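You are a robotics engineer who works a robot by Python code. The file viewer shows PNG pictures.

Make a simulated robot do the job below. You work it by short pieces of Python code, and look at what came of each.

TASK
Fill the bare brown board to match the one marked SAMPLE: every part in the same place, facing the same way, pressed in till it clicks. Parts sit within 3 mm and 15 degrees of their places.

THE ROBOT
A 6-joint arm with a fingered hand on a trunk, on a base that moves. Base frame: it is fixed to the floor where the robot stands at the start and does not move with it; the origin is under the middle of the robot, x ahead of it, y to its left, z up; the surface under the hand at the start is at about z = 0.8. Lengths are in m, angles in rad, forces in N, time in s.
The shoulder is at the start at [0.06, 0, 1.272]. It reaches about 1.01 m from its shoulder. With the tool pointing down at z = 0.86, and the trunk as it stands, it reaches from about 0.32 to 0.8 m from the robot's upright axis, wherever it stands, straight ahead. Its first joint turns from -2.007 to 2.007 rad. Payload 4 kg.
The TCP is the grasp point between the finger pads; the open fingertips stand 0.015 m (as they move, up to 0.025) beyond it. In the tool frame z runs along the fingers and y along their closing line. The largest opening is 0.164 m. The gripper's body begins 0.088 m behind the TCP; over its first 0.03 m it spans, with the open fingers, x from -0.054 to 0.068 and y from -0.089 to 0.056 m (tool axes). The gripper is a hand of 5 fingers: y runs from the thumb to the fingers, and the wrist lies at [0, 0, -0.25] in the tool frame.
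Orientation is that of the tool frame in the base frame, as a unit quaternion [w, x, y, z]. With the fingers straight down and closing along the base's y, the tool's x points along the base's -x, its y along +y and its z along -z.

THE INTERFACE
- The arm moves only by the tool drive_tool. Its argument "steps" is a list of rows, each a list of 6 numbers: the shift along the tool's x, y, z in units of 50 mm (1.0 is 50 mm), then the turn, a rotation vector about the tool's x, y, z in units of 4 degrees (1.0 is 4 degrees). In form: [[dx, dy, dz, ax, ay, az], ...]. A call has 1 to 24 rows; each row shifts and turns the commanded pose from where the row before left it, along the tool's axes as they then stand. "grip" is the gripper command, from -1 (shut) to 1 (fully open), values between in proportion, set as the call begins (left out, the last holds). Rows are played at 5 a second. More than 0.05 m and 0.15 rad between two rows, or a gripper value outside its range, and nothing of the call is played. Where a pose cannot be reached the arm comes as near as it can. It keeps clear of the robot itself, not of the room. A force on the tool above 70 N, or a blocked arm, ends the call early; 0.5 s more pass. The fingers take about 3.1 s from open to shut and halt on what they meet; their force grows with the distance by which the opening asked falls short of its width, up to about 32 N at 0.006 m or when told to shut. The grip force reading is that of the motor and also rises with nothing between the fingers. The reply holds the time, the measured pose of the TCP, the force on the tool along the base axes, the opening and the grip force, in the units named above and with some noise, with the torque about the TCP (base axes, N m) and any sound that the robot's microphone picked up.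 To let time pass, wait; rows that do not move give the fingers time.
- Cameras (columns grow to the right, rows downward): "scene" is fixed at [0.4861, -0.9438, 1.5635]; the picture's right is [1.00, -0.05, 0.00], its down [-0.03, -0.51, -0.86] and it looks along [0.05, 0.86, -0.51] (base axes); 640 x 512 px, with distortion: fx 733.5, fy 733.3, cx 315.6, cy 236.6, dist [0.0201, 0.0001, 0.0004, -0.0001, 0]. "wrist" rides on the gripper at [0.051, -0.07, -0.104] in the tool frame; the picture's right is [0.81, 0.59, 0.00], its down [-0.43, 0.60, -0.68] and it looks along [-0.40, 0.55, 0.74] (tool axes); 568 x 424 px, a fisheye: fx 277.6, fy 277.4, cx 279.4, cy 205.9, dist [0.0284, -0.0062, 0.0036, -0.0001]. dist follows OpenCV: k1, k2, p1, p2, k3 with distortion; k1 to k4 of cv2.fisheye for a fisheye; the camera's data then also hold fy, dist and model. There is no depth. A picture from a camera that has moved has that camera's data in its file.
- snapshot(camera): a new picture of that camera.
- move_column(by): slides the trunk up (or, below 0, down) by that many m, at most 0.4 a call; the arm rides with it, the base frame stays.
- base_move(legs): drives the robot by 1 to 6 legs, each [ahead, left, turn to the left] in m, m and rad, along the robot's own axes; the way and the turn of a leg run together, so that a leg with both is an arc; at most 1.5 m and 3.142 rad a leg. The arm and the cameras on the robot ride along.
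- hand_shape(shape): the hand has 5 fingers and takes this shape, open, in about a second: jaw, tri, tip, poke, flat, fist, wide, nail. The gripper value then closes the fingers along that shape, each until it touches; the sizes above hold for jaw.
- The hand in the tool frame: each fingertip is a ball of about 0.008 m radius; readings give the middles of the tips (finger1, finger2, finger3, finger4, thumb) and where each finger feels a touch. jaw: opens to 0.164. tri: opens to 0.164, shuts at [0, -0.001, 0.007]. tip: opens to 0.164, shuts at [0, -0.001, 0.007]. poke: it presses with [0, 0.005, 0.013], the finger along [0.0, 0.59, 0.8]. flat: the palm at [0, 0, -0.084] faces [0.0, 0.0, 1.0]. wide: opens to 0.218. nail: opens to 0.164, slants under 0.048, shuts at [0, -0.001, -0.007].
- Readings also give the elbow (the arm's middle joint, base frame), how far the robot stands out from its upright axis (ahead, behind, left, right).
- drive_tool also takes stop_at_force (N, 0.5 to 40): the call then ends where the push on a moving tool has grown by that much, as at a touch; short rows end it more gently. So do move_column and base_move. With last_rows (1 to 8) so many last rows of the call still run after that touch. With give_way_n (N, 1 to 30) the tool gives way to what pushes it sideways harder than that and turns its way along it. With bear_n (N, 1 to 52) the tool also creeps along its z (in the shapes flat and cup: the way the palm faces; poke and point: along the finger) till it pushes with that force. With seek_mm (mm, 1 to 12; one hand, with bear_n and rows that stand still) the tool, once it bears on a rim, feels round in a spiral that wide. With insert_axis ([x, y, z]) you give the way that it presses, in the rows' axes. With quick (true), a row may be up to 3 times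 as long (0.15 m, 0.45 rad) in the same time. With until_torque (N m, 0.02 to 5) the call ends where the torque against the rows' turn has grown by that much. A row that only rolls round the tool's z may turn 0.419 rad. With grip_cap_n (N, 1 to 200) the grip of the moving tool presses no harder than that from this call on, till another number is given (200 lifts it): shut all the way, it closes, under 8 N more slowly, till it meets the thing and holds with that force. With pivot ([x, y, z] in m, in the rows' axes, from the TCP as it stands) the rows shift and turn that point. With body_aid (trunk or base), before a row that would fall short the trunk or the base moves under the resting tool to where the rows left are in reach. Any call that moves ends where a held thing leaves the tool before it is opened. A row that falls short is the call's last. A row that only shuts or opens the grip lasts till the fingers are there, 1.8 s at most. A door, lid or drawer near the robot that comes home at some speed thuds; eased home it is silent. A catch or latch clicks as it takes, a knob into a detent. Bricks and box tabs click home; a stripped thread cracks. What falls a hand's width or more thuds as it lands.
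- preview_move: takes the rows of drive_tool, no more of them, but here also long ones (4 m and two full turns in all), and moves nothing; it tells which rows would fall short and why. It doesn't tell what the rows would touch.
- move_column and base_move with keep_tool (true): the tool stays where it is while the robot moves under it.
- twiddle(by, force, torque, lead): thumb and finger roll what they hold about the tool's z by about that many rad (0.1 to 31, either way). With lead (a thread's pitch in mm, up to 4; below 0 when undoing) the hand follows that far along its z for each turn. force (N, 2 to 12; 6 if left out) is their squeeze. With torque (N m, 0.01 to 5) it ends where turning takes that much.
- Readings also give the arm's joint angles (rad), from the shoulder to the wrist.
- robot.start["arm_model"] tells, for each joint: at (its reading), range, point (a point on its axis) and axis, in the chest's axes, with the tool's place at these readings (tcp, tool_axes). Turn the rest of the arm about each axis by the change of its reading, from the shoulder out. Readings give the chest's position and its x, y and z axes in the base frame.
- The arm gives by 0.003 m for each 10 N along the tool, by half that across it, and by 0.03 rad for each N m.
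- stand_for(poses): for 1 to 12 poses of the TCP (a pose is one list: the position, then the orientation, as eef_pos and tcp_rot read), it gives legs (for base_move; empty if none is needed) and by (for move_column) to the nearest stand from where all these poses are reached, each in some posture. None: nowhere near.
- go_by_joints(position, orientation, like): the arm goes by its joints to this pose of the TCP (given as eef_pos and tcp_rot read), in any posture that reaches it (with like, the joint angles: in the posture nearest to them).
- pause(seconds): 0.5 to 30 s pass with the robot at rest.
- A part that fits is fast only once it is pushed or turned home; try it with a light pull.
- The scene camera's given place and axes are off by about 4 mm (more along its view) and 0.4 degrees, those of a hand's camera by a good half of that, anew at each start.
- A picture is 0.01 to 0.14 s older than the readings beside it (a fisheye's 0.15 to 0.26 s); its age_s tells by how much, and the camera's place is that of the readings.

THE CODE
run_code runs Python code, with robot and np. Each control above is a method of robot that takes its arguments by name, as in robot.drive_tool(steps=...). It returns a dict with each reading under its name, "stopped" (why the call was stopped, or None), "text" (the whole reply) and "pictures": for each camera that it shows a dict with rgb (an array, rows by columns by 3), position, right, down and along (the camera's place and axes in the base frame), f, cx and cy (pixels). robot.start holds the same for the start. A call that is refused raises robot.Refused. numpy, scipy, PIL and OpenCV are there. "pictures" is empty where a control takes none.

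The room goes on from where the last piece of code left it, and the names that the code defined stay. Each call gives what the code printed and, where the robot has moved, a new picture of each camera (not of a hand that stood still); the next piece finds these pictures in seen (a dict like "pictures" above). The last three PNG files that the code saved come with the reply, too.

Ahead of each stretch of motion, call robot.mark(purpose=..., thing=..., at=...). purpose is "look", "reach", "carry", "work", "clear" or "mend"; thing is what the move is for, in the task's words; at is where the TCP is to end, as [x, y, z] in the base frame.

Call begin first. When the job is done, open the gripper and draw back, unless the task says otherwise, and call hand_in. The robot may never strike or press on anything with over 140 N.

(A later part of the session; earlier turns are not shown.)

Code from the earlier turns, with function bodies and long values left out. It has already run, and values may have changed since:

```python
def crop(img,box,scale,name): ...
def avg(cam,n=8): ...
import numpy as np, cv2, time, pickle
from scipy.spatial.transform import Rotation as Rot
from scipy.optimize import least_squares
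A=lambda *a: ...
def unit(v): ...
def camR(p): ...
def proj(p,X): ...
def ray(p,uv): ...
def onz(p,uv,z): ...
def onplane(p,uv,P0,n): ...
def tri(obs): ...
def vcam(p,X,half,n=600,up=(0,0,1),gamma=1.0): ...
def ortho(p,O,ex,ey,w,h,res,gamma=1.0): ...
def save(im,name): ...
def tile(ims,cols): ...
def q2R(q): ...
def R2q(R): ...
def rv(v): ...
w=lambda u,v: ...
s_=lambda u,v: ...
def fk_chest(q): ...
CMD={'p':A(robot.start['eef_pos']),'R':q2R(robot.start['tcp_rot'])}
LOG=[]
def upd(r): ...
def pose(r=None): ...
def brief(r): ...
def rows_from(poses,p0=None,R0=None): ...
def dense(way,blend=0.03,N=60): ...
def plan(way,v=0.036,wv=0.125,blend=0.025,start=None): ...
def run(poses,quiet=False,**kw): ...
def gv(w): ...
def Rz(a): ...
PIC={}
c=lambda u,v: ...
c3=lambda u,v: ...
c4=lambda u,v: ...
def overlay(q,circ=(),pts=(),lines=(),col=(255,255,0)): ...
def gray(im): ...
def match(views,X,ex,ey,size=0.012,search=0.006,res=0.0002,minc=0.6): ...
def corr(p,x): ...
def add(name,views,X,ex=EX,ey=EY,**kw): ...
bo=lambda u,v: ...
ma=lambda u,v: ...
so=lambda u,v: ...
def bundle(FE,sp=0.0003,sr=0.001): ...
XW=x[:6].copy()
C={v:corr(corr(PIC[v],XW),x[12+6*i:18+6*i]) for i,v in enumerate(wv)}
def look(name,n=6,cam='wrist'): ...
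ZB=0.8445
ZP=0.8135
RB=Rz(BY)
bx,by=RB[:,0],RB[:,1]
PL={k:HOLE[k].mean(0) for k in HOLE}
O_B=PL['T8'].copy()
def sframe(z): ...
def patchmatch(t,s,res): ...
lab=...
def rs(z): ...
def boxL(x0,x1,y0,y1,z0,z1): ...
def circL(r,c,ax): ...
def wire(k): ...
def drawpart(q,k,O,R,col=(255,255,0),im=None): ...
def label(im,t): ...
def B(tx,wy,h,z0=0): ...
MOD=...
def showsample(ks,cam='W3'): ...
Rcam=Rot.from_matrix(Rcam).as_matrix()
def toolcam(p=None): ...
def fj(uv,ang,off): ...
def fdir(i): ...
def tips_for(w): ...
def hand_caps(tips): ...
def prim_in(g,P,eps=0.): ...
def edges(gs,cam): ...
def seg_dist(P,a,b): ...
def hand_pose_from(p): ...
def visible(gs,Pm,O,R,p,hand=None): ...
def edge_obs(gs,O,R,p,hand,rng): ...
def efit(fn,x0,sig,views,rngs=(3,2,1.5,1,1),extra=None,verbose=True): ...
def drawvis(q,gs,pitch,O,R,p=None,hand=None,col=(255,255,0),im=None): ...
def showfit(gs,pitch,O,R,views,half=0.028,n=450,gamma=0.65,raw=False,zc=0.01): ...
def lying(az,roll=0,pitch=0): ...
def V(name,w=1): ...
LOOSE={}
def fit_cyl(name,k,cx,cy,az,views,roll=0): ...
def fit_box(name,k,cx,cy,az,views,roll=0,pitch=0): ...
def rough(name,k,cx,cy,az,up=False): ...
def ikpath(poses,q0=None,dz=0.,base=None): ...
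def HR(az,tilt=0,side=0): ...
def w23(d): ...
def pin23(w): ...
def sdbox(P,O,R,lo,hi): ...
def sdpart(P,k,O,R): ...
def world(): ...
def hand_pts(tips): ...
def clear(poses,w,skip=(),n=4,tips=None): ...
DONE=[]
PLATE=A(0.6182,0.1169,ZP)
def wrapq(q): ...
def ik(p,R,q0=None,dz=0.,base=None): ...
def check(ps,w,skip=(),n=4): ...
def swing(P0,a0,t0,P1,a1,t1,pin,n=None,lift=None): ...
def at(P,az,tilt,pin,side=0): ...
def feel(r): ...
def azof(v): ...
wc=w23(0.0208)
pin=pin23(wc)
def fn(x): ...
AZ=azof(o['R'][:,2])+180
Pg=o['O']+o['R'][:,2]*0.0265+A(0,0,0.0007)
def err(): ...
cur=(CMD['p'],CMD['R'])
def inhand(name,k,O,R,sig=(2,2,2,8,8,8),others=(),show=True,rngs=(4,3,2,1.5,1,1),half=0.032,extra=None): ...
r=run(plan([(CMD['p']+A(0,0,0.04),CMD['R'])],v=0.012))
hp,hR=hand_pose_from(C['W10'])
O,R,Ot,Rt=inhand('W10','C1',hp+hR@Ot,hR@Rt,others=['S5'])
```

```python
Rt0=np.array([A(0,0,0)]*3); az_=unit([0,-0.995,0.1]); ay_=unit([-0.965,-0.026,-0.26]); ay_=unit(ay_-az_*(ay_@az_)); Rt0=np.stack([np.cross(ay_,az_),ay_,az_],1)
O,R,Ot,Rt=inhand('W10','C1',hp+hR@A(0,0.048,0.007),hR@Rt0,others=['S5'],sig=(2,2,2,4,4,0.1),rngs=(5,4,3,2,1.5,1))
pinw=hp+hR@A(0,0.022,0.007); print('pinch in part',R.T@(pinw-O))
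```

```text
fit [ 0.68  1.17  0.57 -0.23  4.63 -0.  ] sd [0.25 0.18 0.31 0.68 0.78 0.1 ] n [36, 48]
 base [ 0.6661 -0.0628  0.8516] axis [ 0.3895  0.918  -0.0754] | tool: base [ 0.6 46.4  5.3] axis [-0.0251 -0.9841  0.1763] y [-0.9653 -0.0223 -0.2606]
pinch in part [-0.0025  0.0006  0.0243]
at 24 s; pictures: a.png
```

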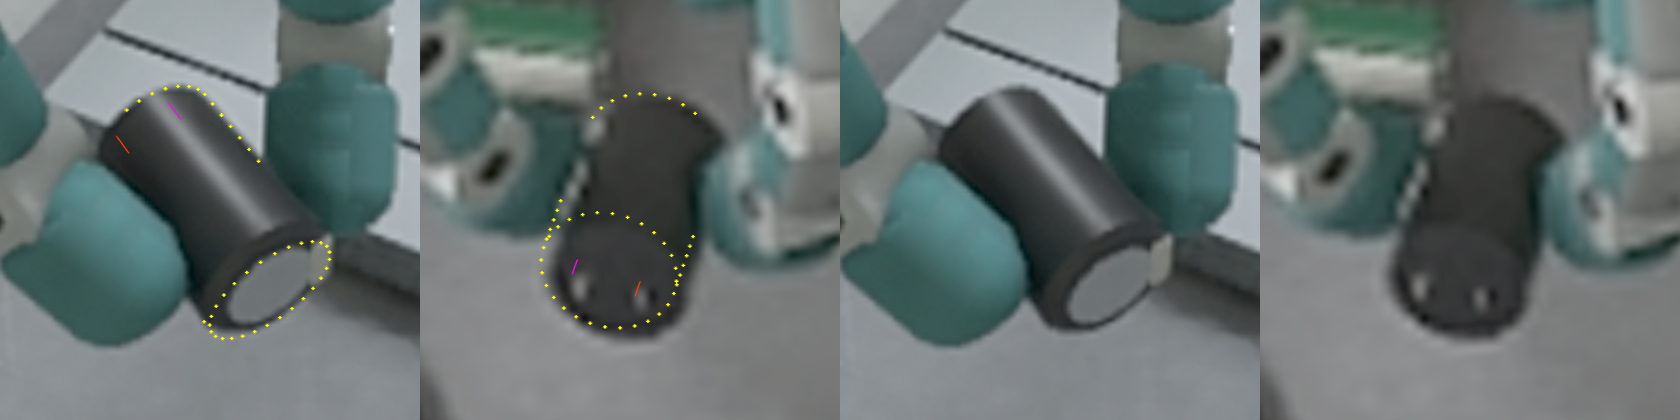

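```python
def capg(r,h,rd,dh): return [('c',r,0,h-dh),('c',rd,h-dh-0.01,h)]
def fn(x): return capg(*x[4:8]),A(x[0],x[1],x[2])/1e3,lying(x[3],195)
vs=[V('W8'),V('W7'),V('S4')]
xk=efit(fn,[664.5,-67.2,809.6,66,10.4,33.8,7.6,1.2],[1,1,0.5,2,0.3,1,0.6,0.6],vs,rngs=(2,1.5,1,1))
gs,O_,R_=fn(xk); ims=showfit(gs,10,O_,R_,vs,zc=0.016,half=0.028,n=420)
MOD['C1']['g']=gs
az_=unit([0,-0.995,0.1]); ay_=unit([-0.965,-0.026,-0.26]); ay_=unit(ay_-az_*(ay_@az_)); Rt0=np.stack([np.cross(ay_,az_),ay_,az_],1)
O,R,Ot,Rt=inhand('W10','C1',hp+hR@A(0,0.047,0.006),hR@Rt0,others=['S5'],sig=(1.5,1.5,1.5,3,3,0.1),rngs=(3,2,1.5,1,1),show=False)
pinw=hp+hR@A(0,0.022,0.007); print('pinch in part',R.T@(pinw-O))
ims+=showfit(gs,10,O,R,[V('W10'),V('S5')],zc=0.016,half=0.028,n=420)
save(tile(ims,3),'a.png')
```

```text
fit [665.27 -67.27 809.87  67.04  10.63  34.28   7.09   0.91] sd [0.24 0.26 0.2  0.44 0.12 0.32 0.11 0.21] n [53, 87, 67]
fit [ 0.18  0.08 -0.26 -0.81 -1.29  0.  ] sd [0.21 0.15 0.27 0.39 0.65 0.1 ] n [96, 48]
 base [ 0.6657 -0.063   0.8501] axis [0.4063 0.9134 0.0269] | tool: base [ 0.3 46.9  6.7] axis [-0.0079 -0.9972  0.0747] y [-0.9653 -0.0121 -0.2613]
pinch in part [-0.0015  0.0005  0.0249]
at 24 s; pictures: a.png
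```

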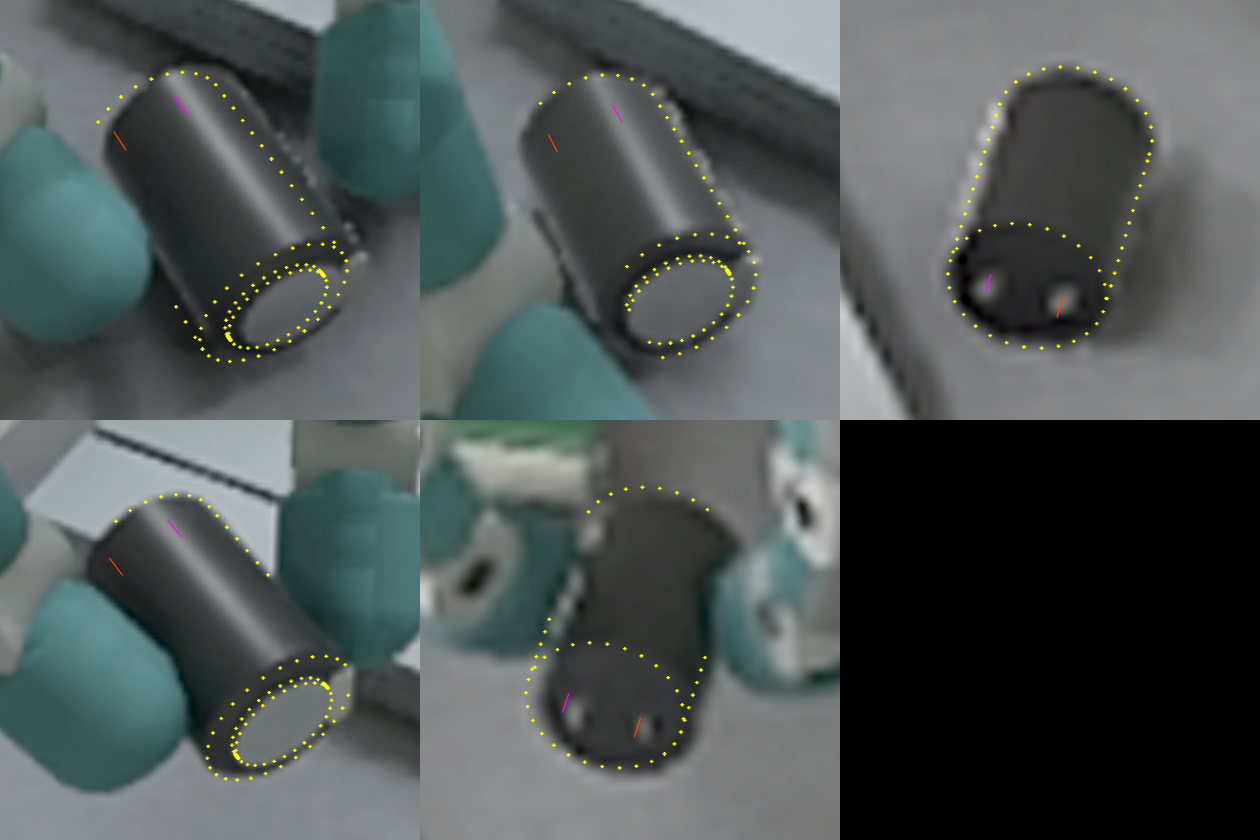

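```python
MOD['C1']['g']=capg(10.5,34.2,7.2,0.9)
pin=A(0,0.022,0.007); held=LOOSE.pop('blk1')
def arcP(E,az,phi,L,e=0.):
    h=A(np.cos(np.radians(az)),np.sin(np.radians(az)),0); z=A(0,0,1); f=np.radians(phi)
    return E-L*(np.sin(f)*h-np.cos(f)*z)-e*(np.cos(f)*h+np.sin(f)*z)
E=A(0.5461,-0.1226,ZP); AW=96.9
P0=CMD['p']+CMD['R']@pin; Ps=arcP(E,AW,44,0.027,0.0004)+A(0,0,0.002)-by*0.008
Pm=Ps+A(0,0,0.03)-by*0.005
way=swing(P0,AZ-1.5,6,Pm,AW+360-20,42,pin)+[at(Ps,AW,50,pin)]
ps=plan(way,wv=0.138,blend=0.015); check(ps,0.038)
for s in (0,.5,1):
    p_,R_=at(arcP(E,AW,44*(1-s),0.027),AW,50-30*s,pin); print(ik(p_,R_,ikpath(ps)[0])[0],clear([(p_,R_)],0.038))
print([round(float((p+R_@Ot)[2]),3) for p,R_ in ps])
print(robot.preview_move(steps=rows_from(ps[:24]))['text'])
```

```text
29 rows; q [-0.07  1.09  0.    1.8  -1.42  0.88 -0.32] err 0.0 worst (np.float64(0.17), 16, array([ 0.15,  1.2 ,  0.  ,  1.2 , -0.18,  1.24, -0.25]))
  clear [(15.5, 'plate', 'f3.1', 28), (27.7, 'table', 'f2.0', 28), (43.4, 'pcb', 'f3.0', 18), (49.3, 'T8', 'f1.0', 0)]
[-0.0843  1.0976  0.      1.8013 -1.4062  0.8878 -0.3135] [(12.9, 'plate', 'f2.1', 0), (26.0, 'table', 'f2.0', 0), (52.3, 'pcb', 'f3.0', 0), (74.5, 'grn2', 'f4.0', 0)]
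[ 0.0108  0.9783  0.      1.865  -1.2829  0.6342 -0.512 ] [(18.7, 'plate', 'f2.0', 0), (31.6, 'table', 'f2.0', 0), (51.0, 'pcb', 'f4.0', 0), (72.0, 'grn2', 'f4.0', 0)]
[ 0.1185  0.9176  0.      1.8714 -0.9293  0.4268 -0.9407] [(19.1, 'plate', 'f2.0', 0), (33.6, 'table', 'f2.0', 0), (41.4, 'pcb', 'f4.0', 0), (63.5, 'grn2', 'f4.0', 0)]
[0.848, 0.848, 0.848, 0.848, 0.848, 0.848, 0.848, 0.848, 0.847, 0.847, 0.847, 0.847, 0.847, 0.847, 0.847, 0.848, 0.848, 0.848, 0.848, 0.848, 0.848, 0.848, 0.848, 0.848, 0.848, 0.841, 0.829, 0.819, 0.816]
every row is in reach
fingertips at the last pose, as now bent (base frame): [[0.44, -0.135, 0.914], [0.54, -0.142, 0.865], [0.571, -0.155, 0.865], [0.646, -0.224, 0.916], [0.54, -0.183, 0.896]]
at 24 s; pictures: scene, wrist
```

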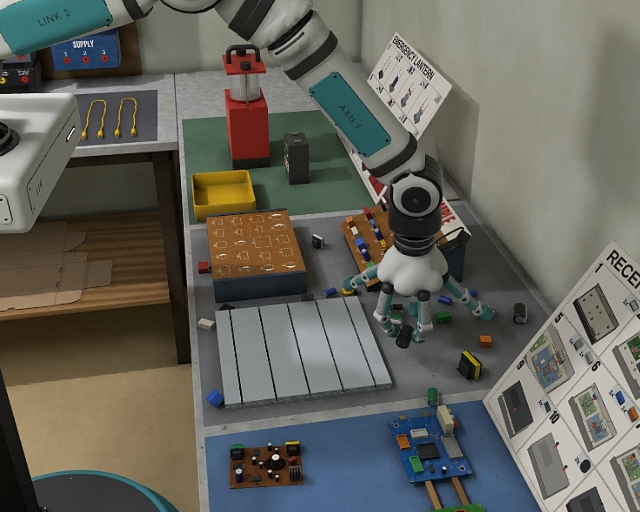

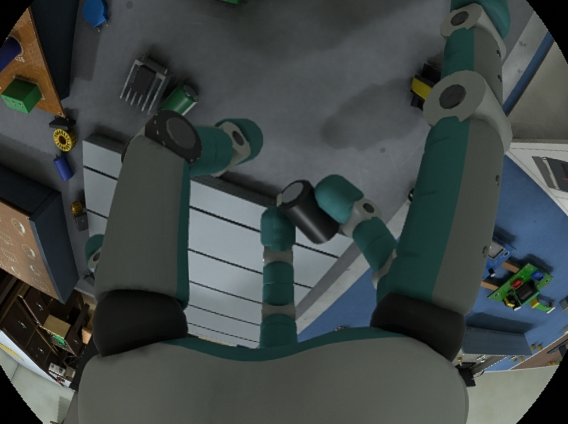

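```python
robot.mark(purpose='carry',thing='black capacitor',at=list(ps[-1][0]))
r=run(ps); feel(r)
look('W11'); look('S6',6,'scene'); hp,hR=hand_pose_from(C['W11']); print(hp-CMD['p'])
O,R,Ot,Rt=inhand('W11','C1',hp+hR@Ot,hR@Rt,sig=(1,1,1,3,3,0.1),rngs=(3,2,1.5,1,1),show=False)
def plate_lines():
    L=[[PLATE,PLATE-by*0.23,PLATE-by*0.23-bx*0.25,PLATE-bx*0.25,PLATE]]
    for s in (0.025,0.075,0.125,0.175,0.225): L.append([PLATE-bx*s,PLATE-bx*s-by*0.23])
    L.append([p-A(0,0,0.0145) for p in L[0]])
    return [np.concatenate([np.linspace(a,b,20) for a,b in zip(l[:-1],l[1:])]) for l in L]
ims=[]
for n_,hf in (('W11',0.045),('S6',0.045)):
    q=vcam(C[n_],O,hf,600,gamma=0.7); im=overlay(q,lines=plate_lines(),col=(0,255,255)); ims.append(drawvis(q,MOD['C1']['g'],10,O,R,C[n_],V(n_)[1],im=im))
save(tile(ims,2),'a.png')
```

```text
t 31.3 p [ 0.549  -0.1577  0.8559] err mm [-1.4  0.5 -0.1] deg [-0.1 -0.2 -0.1] F [0.8, 0.5, 0.7] w 0.0383 gf 0.1 stop None {'touch': [None, [0.0114, 0.0232, 0.0083], [-0.0113, 0.0227, 0.009], None, None], "joints allow a turn about the tool's z of": [3.316, -2.618]}
{'moment': [-0.05, 0.0, 0.0], 'fingertips': [[0.1111, -0.0363, -0.0099], [0.0165, 0.0221, 0.0072], [-0.0158, 0.0233, 0.0067], [-0.1132, -0.0362, -0.0108], [-0.0001, -0.0269, 0.0082]]}
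[-0.0015  0.0008  0.0007]
fit [-0.08 -0.1   0.72  0.07 -1.58  0.  ] sd [0.32 0.17 0.66 0.44 0.62 0.1 ] n [102]
 base [ 0.5459 -0.133   0.8168] axis [ 0.0764 -0.6735  0.7352] | tool: base [ 0.2 46.3  6.8] axis [ 0.0005 -0.9988  0.0485] y [-0.9652 -0.0133 -0.2612]
at 31 s; pictures: scene, wrist, a.png
```

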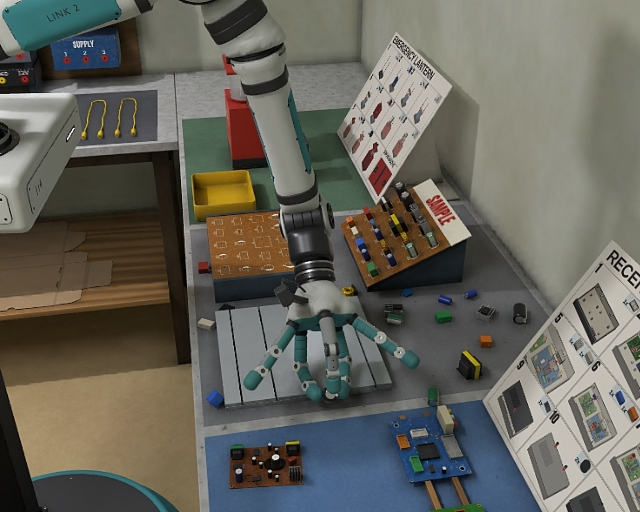

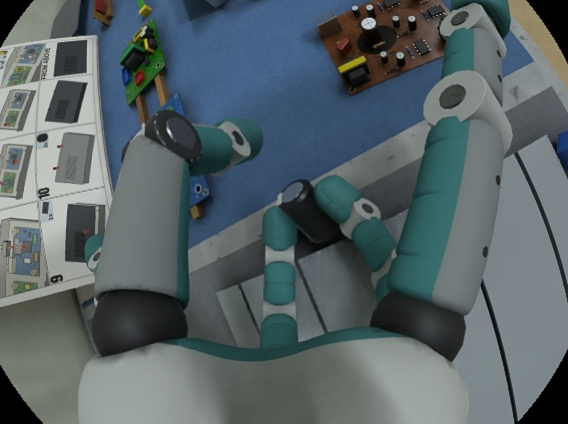

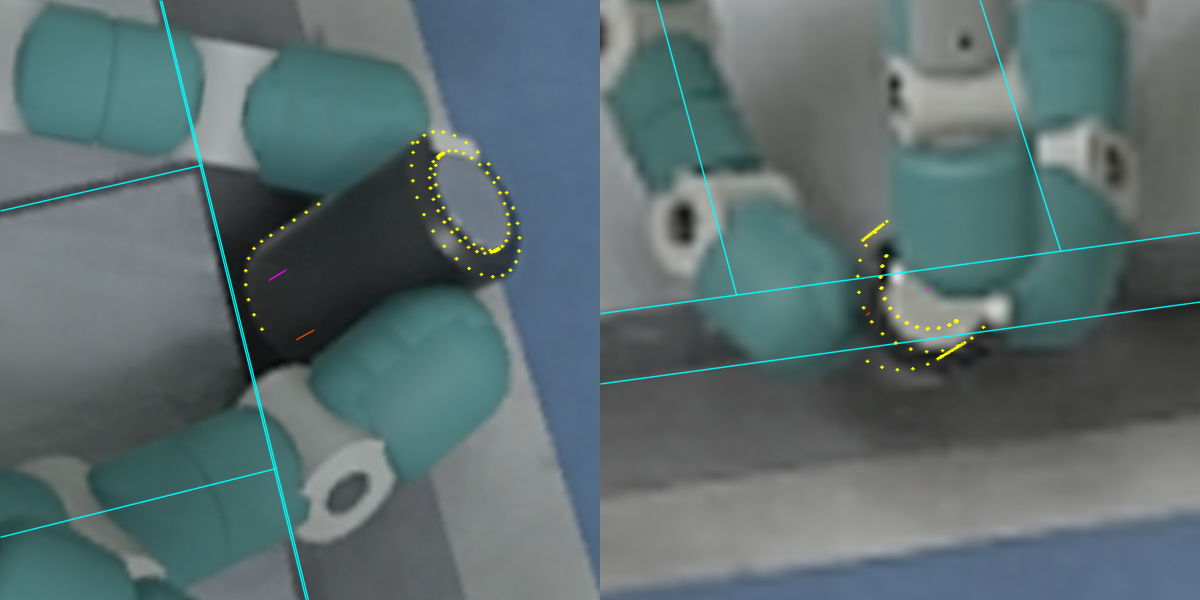

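```python
E1=E+by*0.0005
L=0.0257
ps=[at(arcP(E1,AW,44,L,0.001)-by*0.003,AW,50,pin)]
for s in np.linspace(0,1,9): ps.append(at(arcP(E1,AW,42-43*s,L,0.0006),AW,50-30*s,pin))
robot.mark(purpose='work',thing='black capacitor',at=list(ps[-1][0]))
r=run(ps,stop_at_force=8); feel(r)
look('W12'); look('S7',6,'scene'); hp,hR=hand_pose_from(C['W12']); print(hp-CMD['p'])
Rr=rv([np.radians(-72),0,0]); print(Rr@Rt[:,2])
Ot1=pin+Rr@(Ot-pin); Rt1=Rr@Rt
ims=[]
for n_,hf in (('W12',0.045),('S7',0.045)):
    q=vcam(C[n_],hp+hR@pin,hf,600,gamma=0.6); im=overlay(q,lines=plate_lines(),col=(0,255,255)); ims.append(im)
save(tile(ims,2),'a.png')
```

```text
t 34.3 p [ 0.5464 -0.1425  0.8544] err mm [-1.9 -2.1  1.1] deg [-0.1  0.2 -0.1] F [0.7, -0.6, 0.1] w 0.0377 gf 0.1 stop None {'touch': [None, [0.0103, 0.0208, 0.0072], [-0.0105, 0.0204, 0.0082], None, None], "joints allow a turn about the tool's z of": [3.84, -2.094]}
{'moment': [-0.04, 0.01, 0.02], 'fingertips': [[0.1111, -0.0363, -0.0099], [0.0151, 0.0221, 0.0067], [-0.0147, 0.0218, 0.0066], [-0.1132, -0.0362, -0.0108], [-0.0001, -0.0269, 0.0082]]}
[-0.0015 -0.0008  0.0006]
[ 0.0005 -0.2625  0.9649]
at 34 s; pictures: scene, wrist, a.png
```

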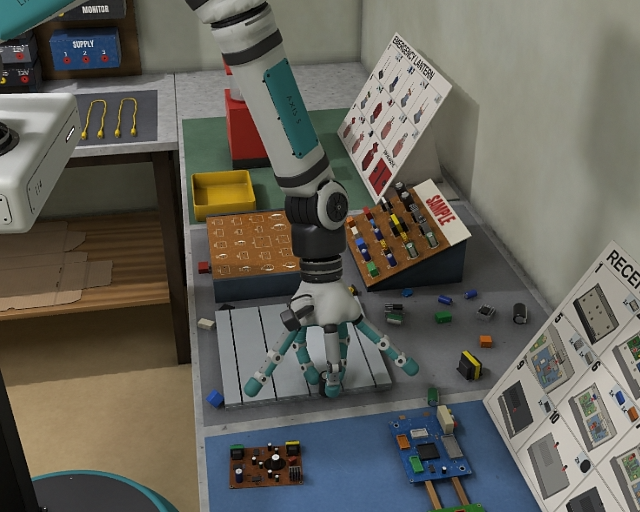

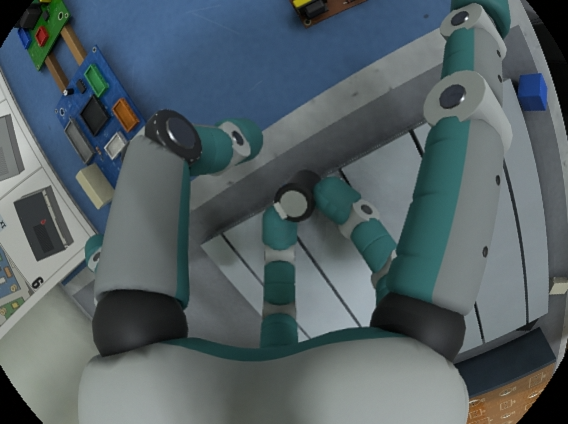

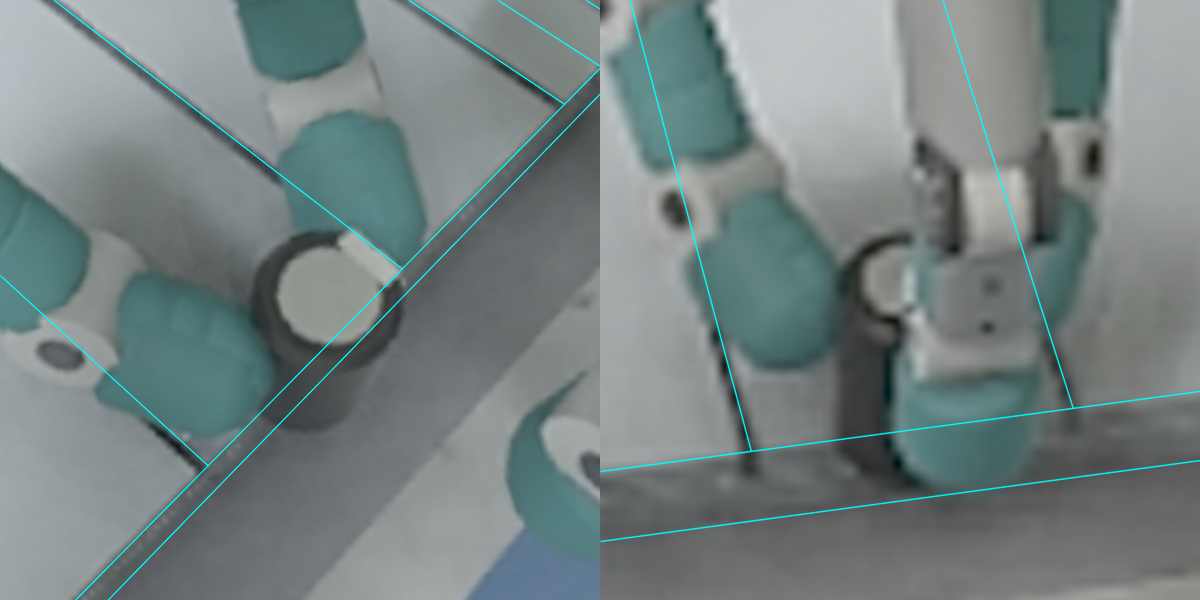

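```python
Rr=rv([np.radians(72),0,0]); Ot1=pin+Rr@(Ot-pin); Rt1=Rr@Rt
O,R,Ot2,Rt2=inhand('W12','C1',hp+hR@Ot1,hR@Rt1,sig=(2,2,2,5,5,0.1),rngs=(5,4,3,2,1.5,1),show=False)
print('pinch in part',R.T@(hp+hR@pin-O), 'cam err')
ims=showfit(MOD['C1']['g'],10,O,R,[V('W12'),V('S7')],zc=0.016,half=0.028,n=450)
for n_ in ('S2','S7'):
    q=vcam(C[n_],A(0.62,-0.11,ZP),0.045,450,gamma=0.6); ims.append(overlay(q,lines=plate_lines(),col=(0,255,255)))
save(tile(ims,4),'a.png')
```

```text
fit [-1.11 -1.62  0.79  1.9  -0.47 -0.  ] sd [0.36 0.35 1.06 0.6  0.66 0.1 ] n [63]
 base [ 0.544  -0.1253  0.8162] axis [-0.0329 -0.0167  0.9993] | tool: base [ 0.9 28.1 29.8] axis [ 0.0345 -0.3553 -0.934 ] y [-0.9646  0.2326 -0.1244]
pinch in part [-0.0019  0.0023  0.0235] cam err
at 34 s; pictures: a.png
```

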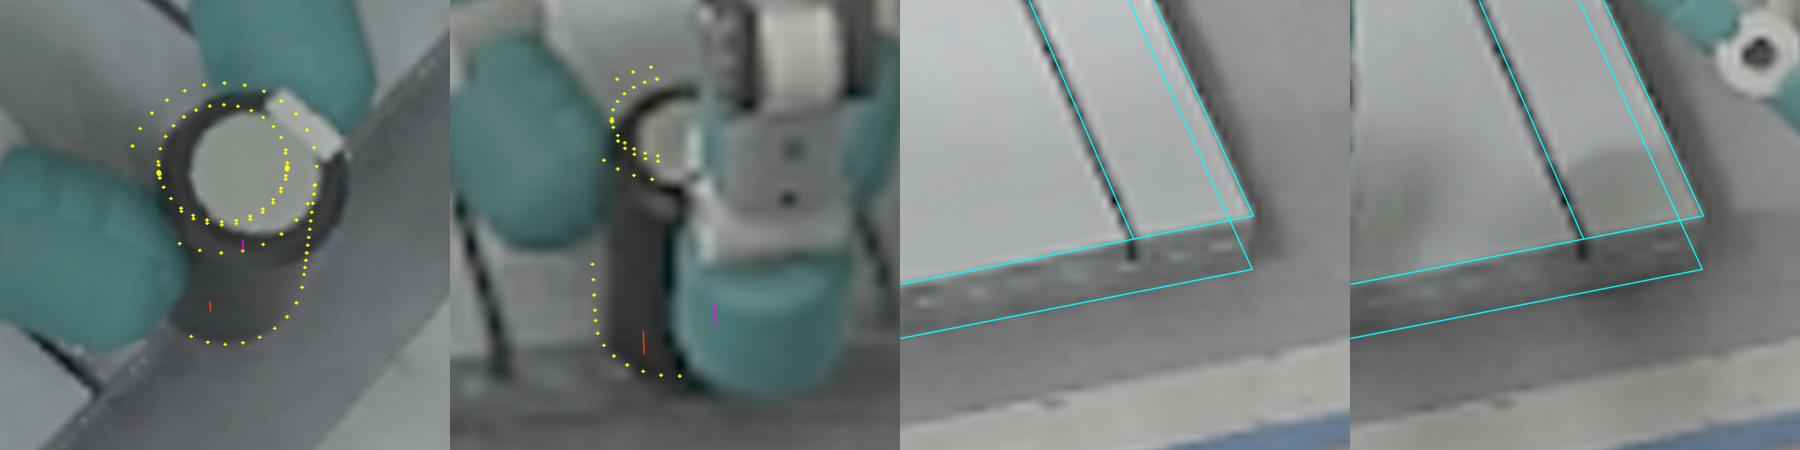

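```python
lib8=r'''
def capg(r,h,rd,dh,sw=0.38,s0=0.78,s1=1.03): return [('c',r,0,h-dh),('c',rd,h-dh-0.01,h),('b',-sw*r,sw*r,s0*r,s1*r,0.5,h)]
def height(gs): return max(g[6] if g[0]=='b' else g[3] if g[0]=='c' else g[2]+g[1] for g in gs)
def grad(p):
    if 'G' not in p:
        im=cv2.GaussianBlur(p['rgb'].astype(np.float32),(0,0),0.7); p['G']=(cv2.Sobel(im,cv2.CV_32F,1,0)/8,cv2.Sobel(im,cv2.CV_32F,0,1)/8)
    return p['G']
def shift_search(gs,O,R,v,rng=0.006,step=0.0004):
    """best shift across the view, by the edge strength under the model's edges"""
    p=v[0]; Pm,Tm=edges(gs,R.T@(p['position']-O)*1e3); ok=visible(gs,Pm,O,R,p,v[1]); Pm,Tm=Pm[ok],Tm[ok]
    X=O+Pm/1e3@R.T; u=proj(p,X); t=proj(p,X+Tm@R.T*1e-4)-u; t/=np.linalg.norm(t,axis=1)[:,None]+1e-12; n=np.stack([-t[:,1],t[:,0]],1)
    al=unit(X.mean(0)-p['position']); e1=unit(np.cross(al,[0.1,0.2,1])); e2=np.cross(al,e1)
    g=np.arange(-rng,rng+1e-9,step); D=(g[:,None,None]*e1+g[None,:,None]*e2).reshape(-1,3)
    m=proj(p,X[None]+D[:,None]).astype(np.float32); gx,gy=grad(p)
    a=cv2.remap(gx,m[...,0],m[...,1],cv2.INTER_LINEAR)*n[None,:,0,None]+cv2.remap(gy,m[...,0],m[...,1],cv2.INTER_LINEAR)*n[None,:,1,None]
    sc=np.tanh(np.linalg.norm(a,axis=2)/14).mean(1)-0.04*(np.linalg.norm(D,axis=1)/rng)**2
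    return D[sc.argmax()],sc.max()
def score(gs,O,R,v): return shift_search(gs,O,R,v,1e-6,1)[1]
def inhand(name,k,O,R,sig=(2,2,2,6,6,6),others=(),show=True,rngs=(2,1.5,1,1),half=0.028,extra=None,search=0.005,tilts=(0,),n=420,raw=True):
    gs=MOD[k]['g']; hh=height(gs); vs=[V(name)]+[V(o) for o in others]; hp,hR=hand_pose_from(C[name]); best=None
    for t in tilts:
        c0=O+R[:,2]*hh/2e3; R1=rv(hR[:,0]*np.radians(t))@R
        if search: c0=c0+shift_search(gs,c0-R1[:,2]*hh/2e3,R1,vs[0],search)[0]
        def fn(x):
            Rr=R1@rv(np.radians(x[3:6])); return gs,c0+A(x[:3])/1e3-Rr[:,2]*hh/2e3,Rr
        x=efit(fn,np.zeros(6),sig,vs,rngs=rngs,extra=(lambda x:extra(*fn(x)[1:])) if extra else None,verbose=len(tilts)==1); _,O2,R2=fn(x)
        sc=score(gs,O2,R2,vs[0])
        if best is None or sc>best[0]: best=(sc,O2,R2)
    sc,O2,R2=best; Ot=hR.T@(O2-hp); Rt=hR.T@R2
    print(' score %.2f'%sc,'base',O2,'axis',R2[:,2],'yaz %.1f'%azof(R2[:,1]),'| tool: base',np.round(Ot*1e3,1),'axis',Rt[:,2])
    if show: save(tile(showfit(gs,MOD[k]['pitch'],O2,R2,vs,raw=raw,zc=hh/2e3,half=half,n=n),2*len(vs)),'a.png')
    return O2,R2,Ot,Rt
'''
open('lib8.py','w').write(lib8); exec(lib8)
MOD['C1']['g']=capg(10.5,34.2,7.2,0.9)
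O,R,Ot2,Rt2=inhand('W12','C1',O-by*0.002,R,tilts=(-6,0,6),sig=(2,2,2,5,5,6),show=False)
print('pinch in part',R.T@(hp+hR@pin-O))
save(tile(showfit(MOD['C1']['g'],10,O,R,[V('W12'),V('S7')],zc=0.016,half=0.028,n=500),2),'a.png')
```

```text
score 0.68 base [ 0.5437 -0.1249  0.8162] axis [ 0.0355 -0.1264  0.9913] yaz 18.7 | tool: base [ 1.1 28.6 29.6] axis [-0.0204 -0.4625 -0.8863]
pinch in part [-0.0044  0.0016  0.0231]
at 34 s; pictures: a.png
```

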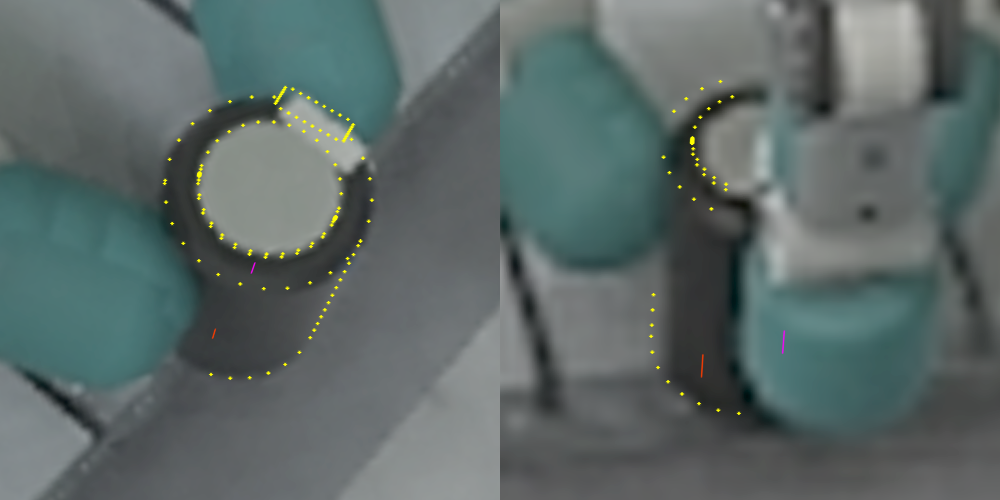

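```python
lib9=r'''
def tgt(k,Ot,Rt,h,flip=0):
    Rp=RB@Rz(flip); R=Rp@Rt.T; return PL[k]+A(0,0,h)-R@Ot,R
def occluded(X,p,hand,parts=(),pad=0.003):
    d=p['position']-X; D=np.linalg.norm(d,axis=1); S=X[:,None]+(d/D[:,None])[:,None]*np.arange(0.001,0.3,0.003)[None,:,None]
    ok=np.arange(0.001,0.3,0.003)[None]<D[:,None]-0.012; occ=np.zeros(len(X),bool)
    if hand is not None:
        Sh=(S-hand[0])@hand[1]
        for a,b,r in hand_caps(hand[2])[:15]: occ|=((seg_dist(Sh,a,b)<r+pad)&ok).any(1)
    for k,O,R in parts: occ|=(sdpart(S[:,:25].reshape(-1,3),k,O,R).reshape(len(X),-1)<0.0015).any(1)
    u=proj(p,X)
    if p['model']=='fisheye': occ|=(u[:,1]>325)|(u[:,0]<8)|(u[:,0]>560)|(u[:,1]<4)|(np.hypot(u[:,0]-279,u[:,1]-206)>300)
    return occ
BREF={}
def board_marks():
    M=[]
    for k in PL:
        if k in DONE: continue
        M.append((PL[k],0.022))
    for k,(u,v) in lab.items(): M.append((A(0.435,0.26,ZB)-RB[:,1]*(u-799.5)*0.00015-RB[:,0]*(v-599.5)*0.00015,0.011))
    for i,j in [(i,j) for i in (0.02,-0.02,-0.06,0.056,-0.093) for j in (-0.105,-0.067,-0.022,0.026,0.07,0.105)]: M.append((O_B+RB@A(i,j,0),0.014))
    return M
def localize(name,parts=(),ref='W2',verbose=True):
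    p=corr(PIC[name],XW); hp,hR=hand_pose_from(p); hand=(hp,hR,PIC[name]['tips']); res=0.0002
    parts=list(parts)+[(k,PL[k],RB) for k in DONE]; obs=[]; M=board_marks()
    off=A([[0,0],[1,1],[1,-1],[-1,1],[-1,-1]])*0.42
    X=np.concatenate([X+np.c_[off*s,np.zeros(5)]@RB.T for X,s in M])
    occ=(occluded(X,p,hand,parts)|occluded(X,C[ref],V(ref)[1])).reshape(-1,5).any(1)
    for (X,s),o in zip(M,occ):
        if o: continue
        t=gray(ortho(C[ref],X,bx,by,s,s,res)); im=gray(ortho(p,X,bx,by,s+0.007,s+0.007,res))
        hpf=lambda a:cv2.GaussianBlur(a,(0,0),2)-cv2.GaussianBlur(a,(0,0),14)
        m=cv2.matchTemplate(hpf(im),hpf(t),cv2.TM_CCOEFF_NORMED); _,c,_,(i,j)=cv2.minMaxLoc(m)
        if c<0.62 or i in (0,m.shape[1]-1) or j in (0,m.shape[0]-1): continue
        di=.5*(m[j,i-1]-m[j,i+1])/(m[j,i-1]-2*m[j,i]+m[j,i+1]); dj=.5*(m[j-1,i]-m[j+1,i])/(m[j-1,i]-2*m[j,i]+m[j+1,i])
        obs.append((X,proj(p,X+bx*(i+di-(m.shape[1]-1)/2)*res+by*(j+dj-(m.shape[0]-1)/2)*res),1 if s>0.02 or s<0.012 else 0.5))
    if len(obs)<3: print('localize: too few',len(obs)); return
    Xs=np.array([o[0] for o in obs]); U=np.array([o[1] for o in obs]); Wt=np.array([o[2] for o in obs])
    def f(z):
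        r=((proj(corr(p,z/1e3),Xs)-U)*Wt[:,None]).ravel()/0.25; return np.r_[np.sign(r)*np.sqrt(np.log1p(r*r)),z[:3]/2.5,z[3:]/1.2]
    so=least_squares(f,np.zeros(6)); C[name]=corr(p,so.x/1e3); e=np.linalg.norm(proj(C[name],Xs)-U,axis=1)
    if verbose: print('localize n',len(obs),'shift mm',np.round((C[name]['position']-p['position'])*1e3,2),'rot mrad',np.round(so.x[:3],1),'med px %.2f'%np.median(e))
def holes_view(name,k,O,R,half=0.03,n=600,gamma=0.7):
    q=vcam(C[name],PL[k]+A(0,0,0.008),half,n,gamma=gamma); im=drawvis(q,MOD[k]['g'],MOD[k]['pitch'],O,R,C[name],V(name)[1])
    for kk in PL:
        for s in (-1,1):
            u=proj(q,PL[kk]+by*s*MOD[kk]['pitch']/2e3); cv2.circle(im,tuple(int(a) for a in np.round(u*16)),50,(0,255,255),1,cv2.LINE_AA,4)
    return im
def azt(R):
    """azimuth of the hand's +y and its lean"""
    return azof(np.cross(R[:,0],[0,0,-1.])*-1),float(np.degrees(np.arctan2(-R[2,1],-R[2,2])))
'''
open('lib9.py','w').write(lib9); exec(lib9)
print(azt(HR(50,20)))
Ot,Rt=Ot2,Rt2
pT,RT=tgt('C1',Ot,Rt,0.010); print(pT,azt(RT))
p0,Rc=CMD['p'],CMD['R']
way=[(p0+A(0,0,0.015)-by*0.002,Rc),(p0+A(0,0.03,0.06),Rc),(pT+A(0,-0.02,0.04),RT),(pT,RT)]
ps=plan(way,v=0.04,blend=0.03); check(ps,0.038)
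print([round(float((p+R_@Ot)[2]),3) for p,R_ in ps])
```

```text
(50.00000000000001, 19.999999999999996)
[0.493  0.3575 0.894 ] (175.11263840283885, 27.55543138331813)
16 rows; q [-0.85  0.85  0.    1.9  -1.37  0.38 -0.9 ] err 0.0 worst (np.float64(0.44), 7, array([-0.41,  0.68,  0.  ,  2.13, -1.19,  0.4 , -0.79]))
  clear [(24.9, 'board', 'f2.0', 15), (31.6, 'plate', 'f2.0', 0), (46.1, 'table', 'f2.0', 0), (54.0, 'pcb', 'f4.0', 0)]
[0.83, 0.857, 0.876, 0.878, 0.88, 0.881, 0.883, 0.885, 0.886, 0.888, 0.889, 0.891, 0.893, 0.888, 0.866, 0.855]
at 34 s; pictures: none, as the robot has not moved
```

```python
robot.mark(purpose='carry',thing='black capacitor C1',at=list(pT))
r=run(ps); feel(r)
look('W13'); look('S8',6,'scene'); hp,hR=hand_pose_from(C['W13'])
localize('W13',[('C1',hp+hR@Ot,hR@Rt)]); hp,hR=hand_pose_from(C['W13']); print('hand-cmd',hp-CMD['p'],np.degrees(Rot.from_matrix(hR@CMD['R'].T).as_rotvec()))
O,R,Ot,Rt=inhand('W13','C1',hp+hR@Ot,hR@Rt,sig=(1.5,1.5,1.5,3,3,4),others=['S8'],show=False,search=0.002)
print('off',RB.T@(O-PL['C1']))
save(tile([holes_view('W13','C1',O,R),holes_view('S8','C1',O,R)],2),'a.png')
```

```text
t 38.7 p [0.4922 0.3561 0.8942] err mm [-0.8 -1.4  0.2] deg [-0.2  0.1 -0.2] F [-1.2, 0.2, -0.5] w 0.0377 gf 0.1 stop None {'touch': [None, [0.0098, 0.0202, 0.0076], [-0.0104, 0.0195, 0.0081], None, None], "joints allow a turn about the tool's z of": [3.84, -2.094]}
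{'moment': [0.01, -0.02, 0.0], 'fingertips': [[0.1111, -0.0363, -0.0099], [0.0165, 0.0217, 0.0072], [-0.0157, 0.0219, 0.0069], [-0.1132, -0.0362, -0.0108], [-0.0001, -0.0269, 0.0082]]}
localize: too few 2
hand-cmd [-0.0008  0.0015  0.0008] [-0.1782  0.0174 -0.1789]
fit [-0.3   0.2  -1.27 -0.74  2.27  5.95] sd [0.14 0.37 0.44 1.02 0.53 0.91] n [129, 63]
 score 0.65 base [0.4812 0.3587 0.8536] axis [0.0373 0.0226 0.999 ] yaz 102.7 | tool: base [ 1.9 28.7 31.5] axis [-0.0429 -0.493  -0.8689]
off [-0.0001  0.0006  0.0091]
at 39 s; pictures: scene, wrist, a.png
```

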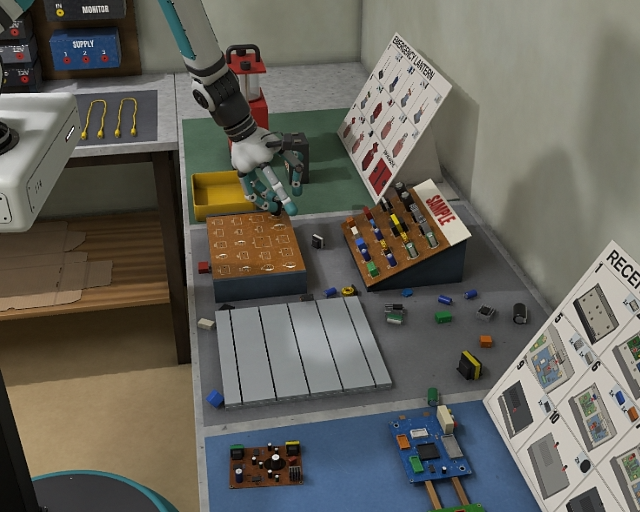

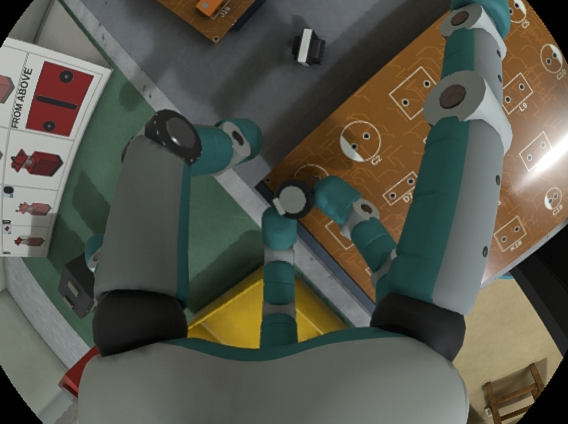

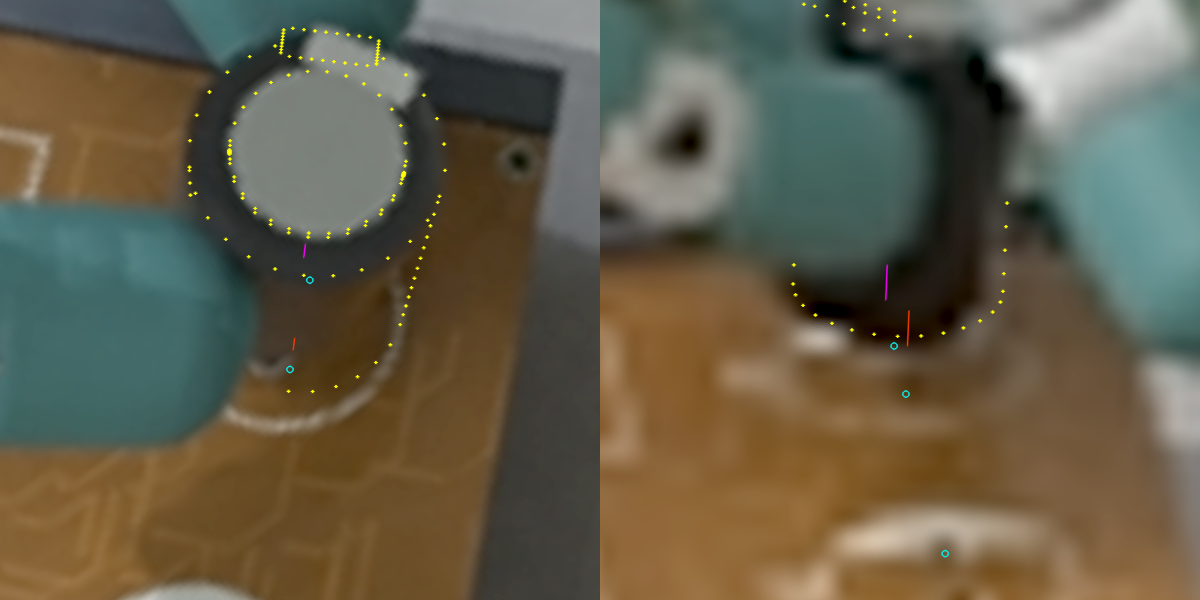

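```python
look('W13',20)
q1=vcam(C['W13'],PL['C1']+A(0,0,0.025),0.022,750,gamma=0.6); q2=vcam(C['W12'],A(0.5437,-0.125,0.835),0.022,750,gamma=0.6,up=camR(C['W12']).T@camR(C['W13'])@A(0,0,1))
q3=vcam(C['S8'],PL['C1']+A(0,0,0.025),0.035,750,gamma=0.6)
im=ortho(C['W13'],(0.46,0.30,ZB),-by,-bx,0.2,0.15,0.0002667,0.8)
save(tile([q1['rgb'],q2['rgb'],q3['rgb'],im],2),'a.png')
```

```text
at 39 s; pictures: a.png
```

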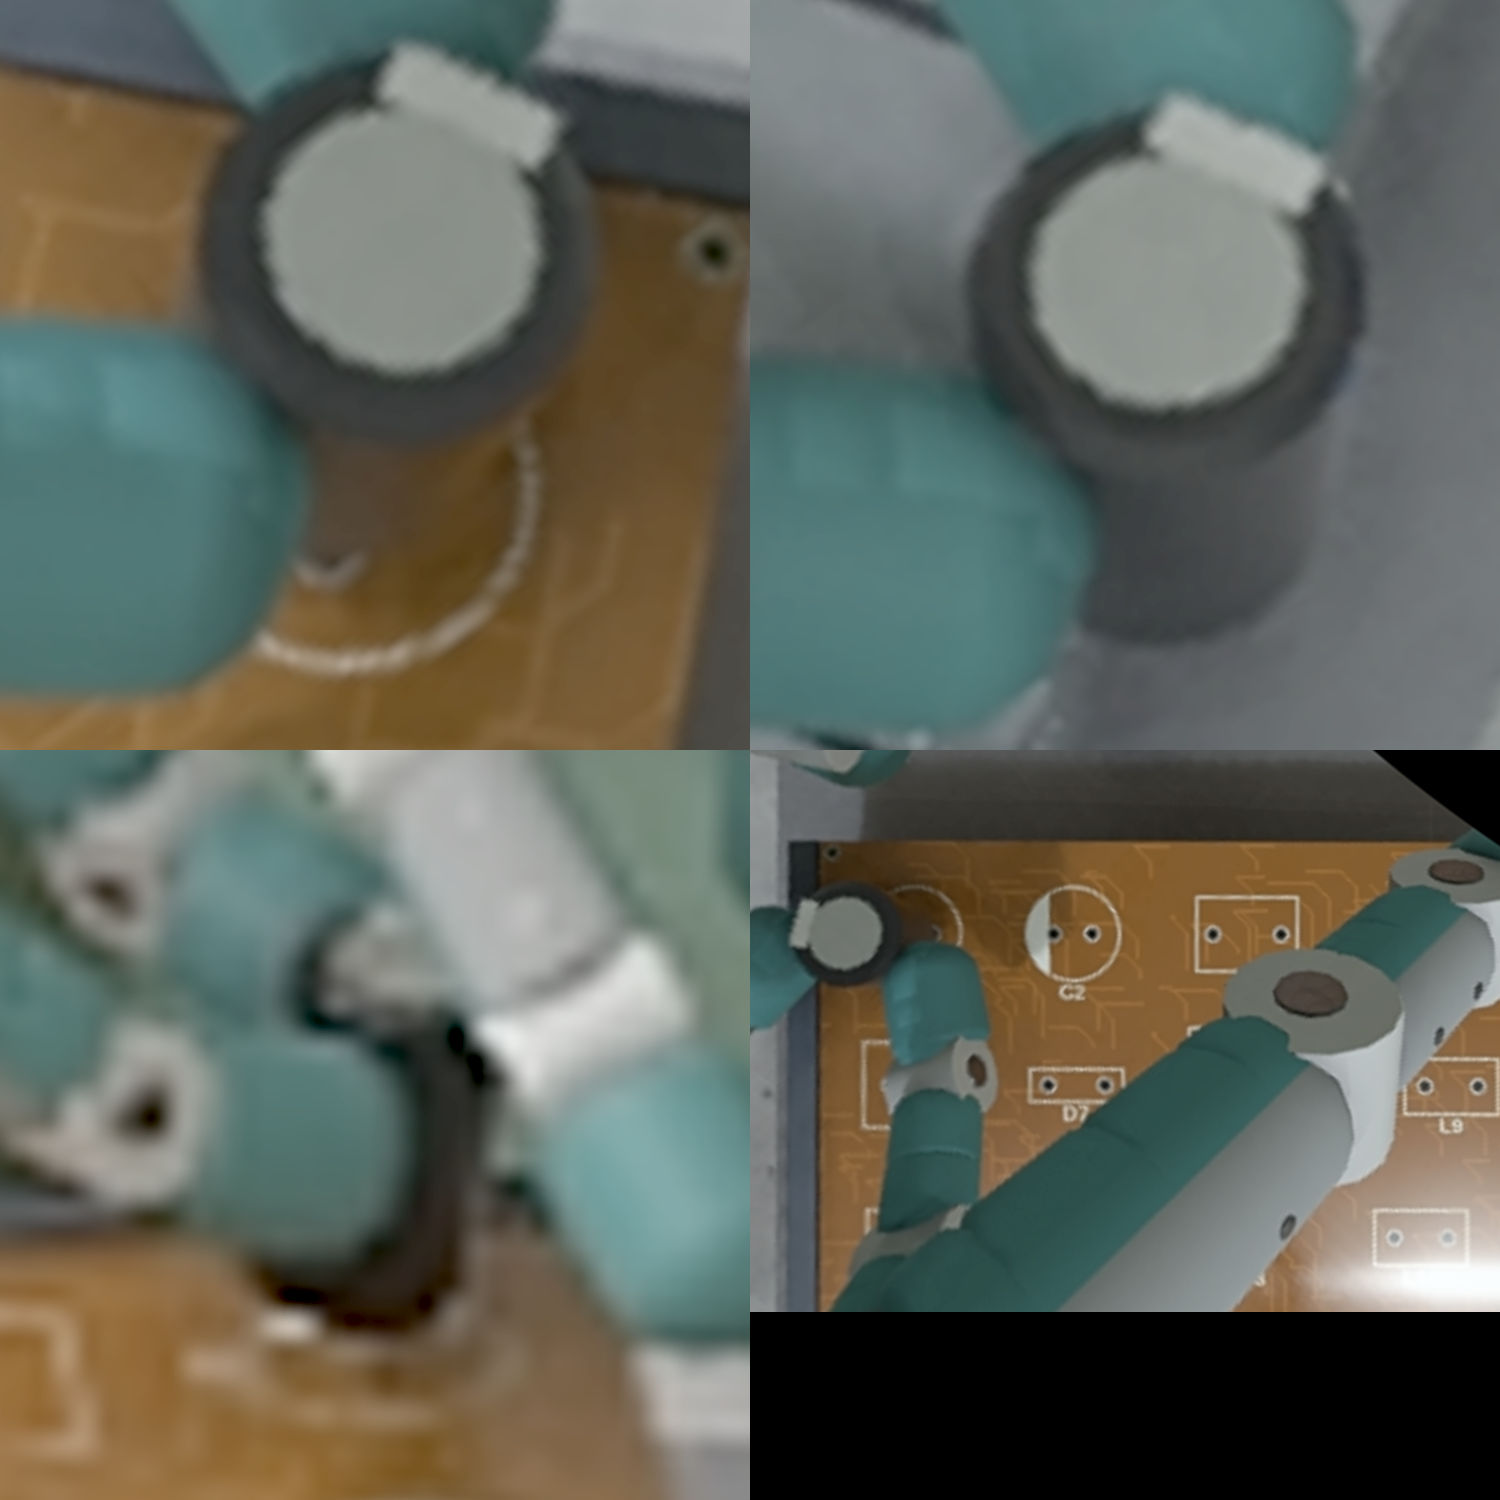

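```python
lib10=r'''
_u,_v=np.meshgrid(np.arange(41)-20,np.arange(41)-20); _r=np.hypot(_u,_v)*0.11
HT=cv2.GaussianBlur(np.where(_r<0.95,0,np.where(_r<1.8,1.,0.55)).astype(np.float32),(0,0),2.6)
def find_hole(p,X,rng=0.0028,res=0.00011):
    n=41+2*int(rng/res); im=ortho(p,X,bx,by,n*res,n*res,res).astype(np.float32); im=im[...,2]*0.6+im[...,1]*0.4
    m=cv2.matchTemplate(im,HT,cv2.TM_CCOEFF_NORMED); _,c,_,(i,j)=cv2.minMaxLoc(m)
    if i in (0,m.shape[1]-1) or j in (0,m.shape[0]-1): return X,0
    di=.5*(m[j,i-1]-m[j,i+1])/(m[j,i-1]-2*m[j,i]+m[j,i+1]); dj=.5*(m[j-1,i]-m[j+1,i])/(m[j-1,i]-2*m[j,i]+m[j+1,i])
    return X+bx*(i+di-(m.shape[1]-1)/2)*res+by*(j+dj-(m.shape[0]-1)/2)*res,c
def hole_list():
    H=[(k,PL[k]+by*s*MOD[k]['pitch']/2e3) for k in PL if k not in DONE for s in (-1,1)]
    return H+[('m',X) for X in MOUNT]
def localize(name,parts=(),verbose=True,minc=0.7,more=(),detail=False):
    p=corr(PIC[name],XW); hp,hR=hand_pose_from(p); hand=(hp,hR,PIC[name]['tips'])
    parts=list(parts)+[(k,PL[k],RB) for k in DONE]; H=hole_list(); X=np.array([h[1] for h in H])
    occ=occluded(X,p,hand,parts,pad=-0.001); obs=[]
    for (k,X),o in zip(H,occ):
        if o: continue
        Y,c=find_hole(p,X)
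        if c>minc: obs.append((k,X,Y,c))
    if len(obs)<2: print('localize: too few',len(obs)); return
    D=np.array([o[2]-o[1] for o in obs]); md=np.median(D,0); obs=[o for o,d in zip(obs,D) if np.linalg.norm(d-md)<0.002]
    Xs=np.array([o[1] for o in obs]); U=proj(p,np.array([o[2] for o in obs]))
    def f(z):
        r=(proj(corr(p,z/1e3),Xs)-U).ravel()/0.3; return np.r_[np.sign(r)*np.sqrt(np.log1p(r*r)),z[:3]/2.,z[3:]/1.1]
    so=least_squares(f,np.zeros(6)); C[name]=corr(p,so.x/1e3); e=np.linalg.norm(proj(C[name],Xs)-U,axis=1)
    if verbose: print('localize n',len(obs),sorted({o[0] for o in obs}),'shift mm',np.round((C[name]['position']-p['position'])*1e3,2),'rot mrad',np.round(so.x[:3],1),'px med %.2f max %.2f'%(np.median(e),e.max()))
    if detail:
        for o,u in zip(obs,U): print('  ',o[0],np.round(RB.T@(onz(C[name],u,ZB)-o[1])*1e3,2)[:2],round(o[3],2))
'''
open('lib10.py','w').write(lib10); exec(lib10)
for k,pt in dict(L6=12.5,D7=15,T8=24,C11=21,V12=8,J16=7.6,F17=22.5,K18=12,J20=15.2).items(): MOD[k]['pitch']=pt
MOUNT=[]
localize('W13',[('C1',O,R)],detail=True)
for nm,uv in (('W1',c(497,654)),('W1',c(887,384)),('W2',c(944,551)),('W2',c(578,776))):
    Y,cc=find_hole(C[nm],onz(C[nm],uv,ZB)); print(np.round(RB.T@(Y-O_B)*1e3,1),cc)
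Y,cc=find_hole(C['W13'],O_B+RB@A(0.061,0.110,0)); print(np.round(RB.T@(Y-O_B)*1e3,1),cc)
```

```text
localize: too few 0
[  59.9 -110.6    0. ] 0.3657231330871582
[ -97.9 -109.8    0. ] 0.638982355594635
[-97.5 114.3   0. ] 0.5819550156593323
[ 61.2 113.9   0. ] 0.2423691600561142
[ 61. 110.   0.] 0
at 39 s; pictures: none, as the robot has not moved
```

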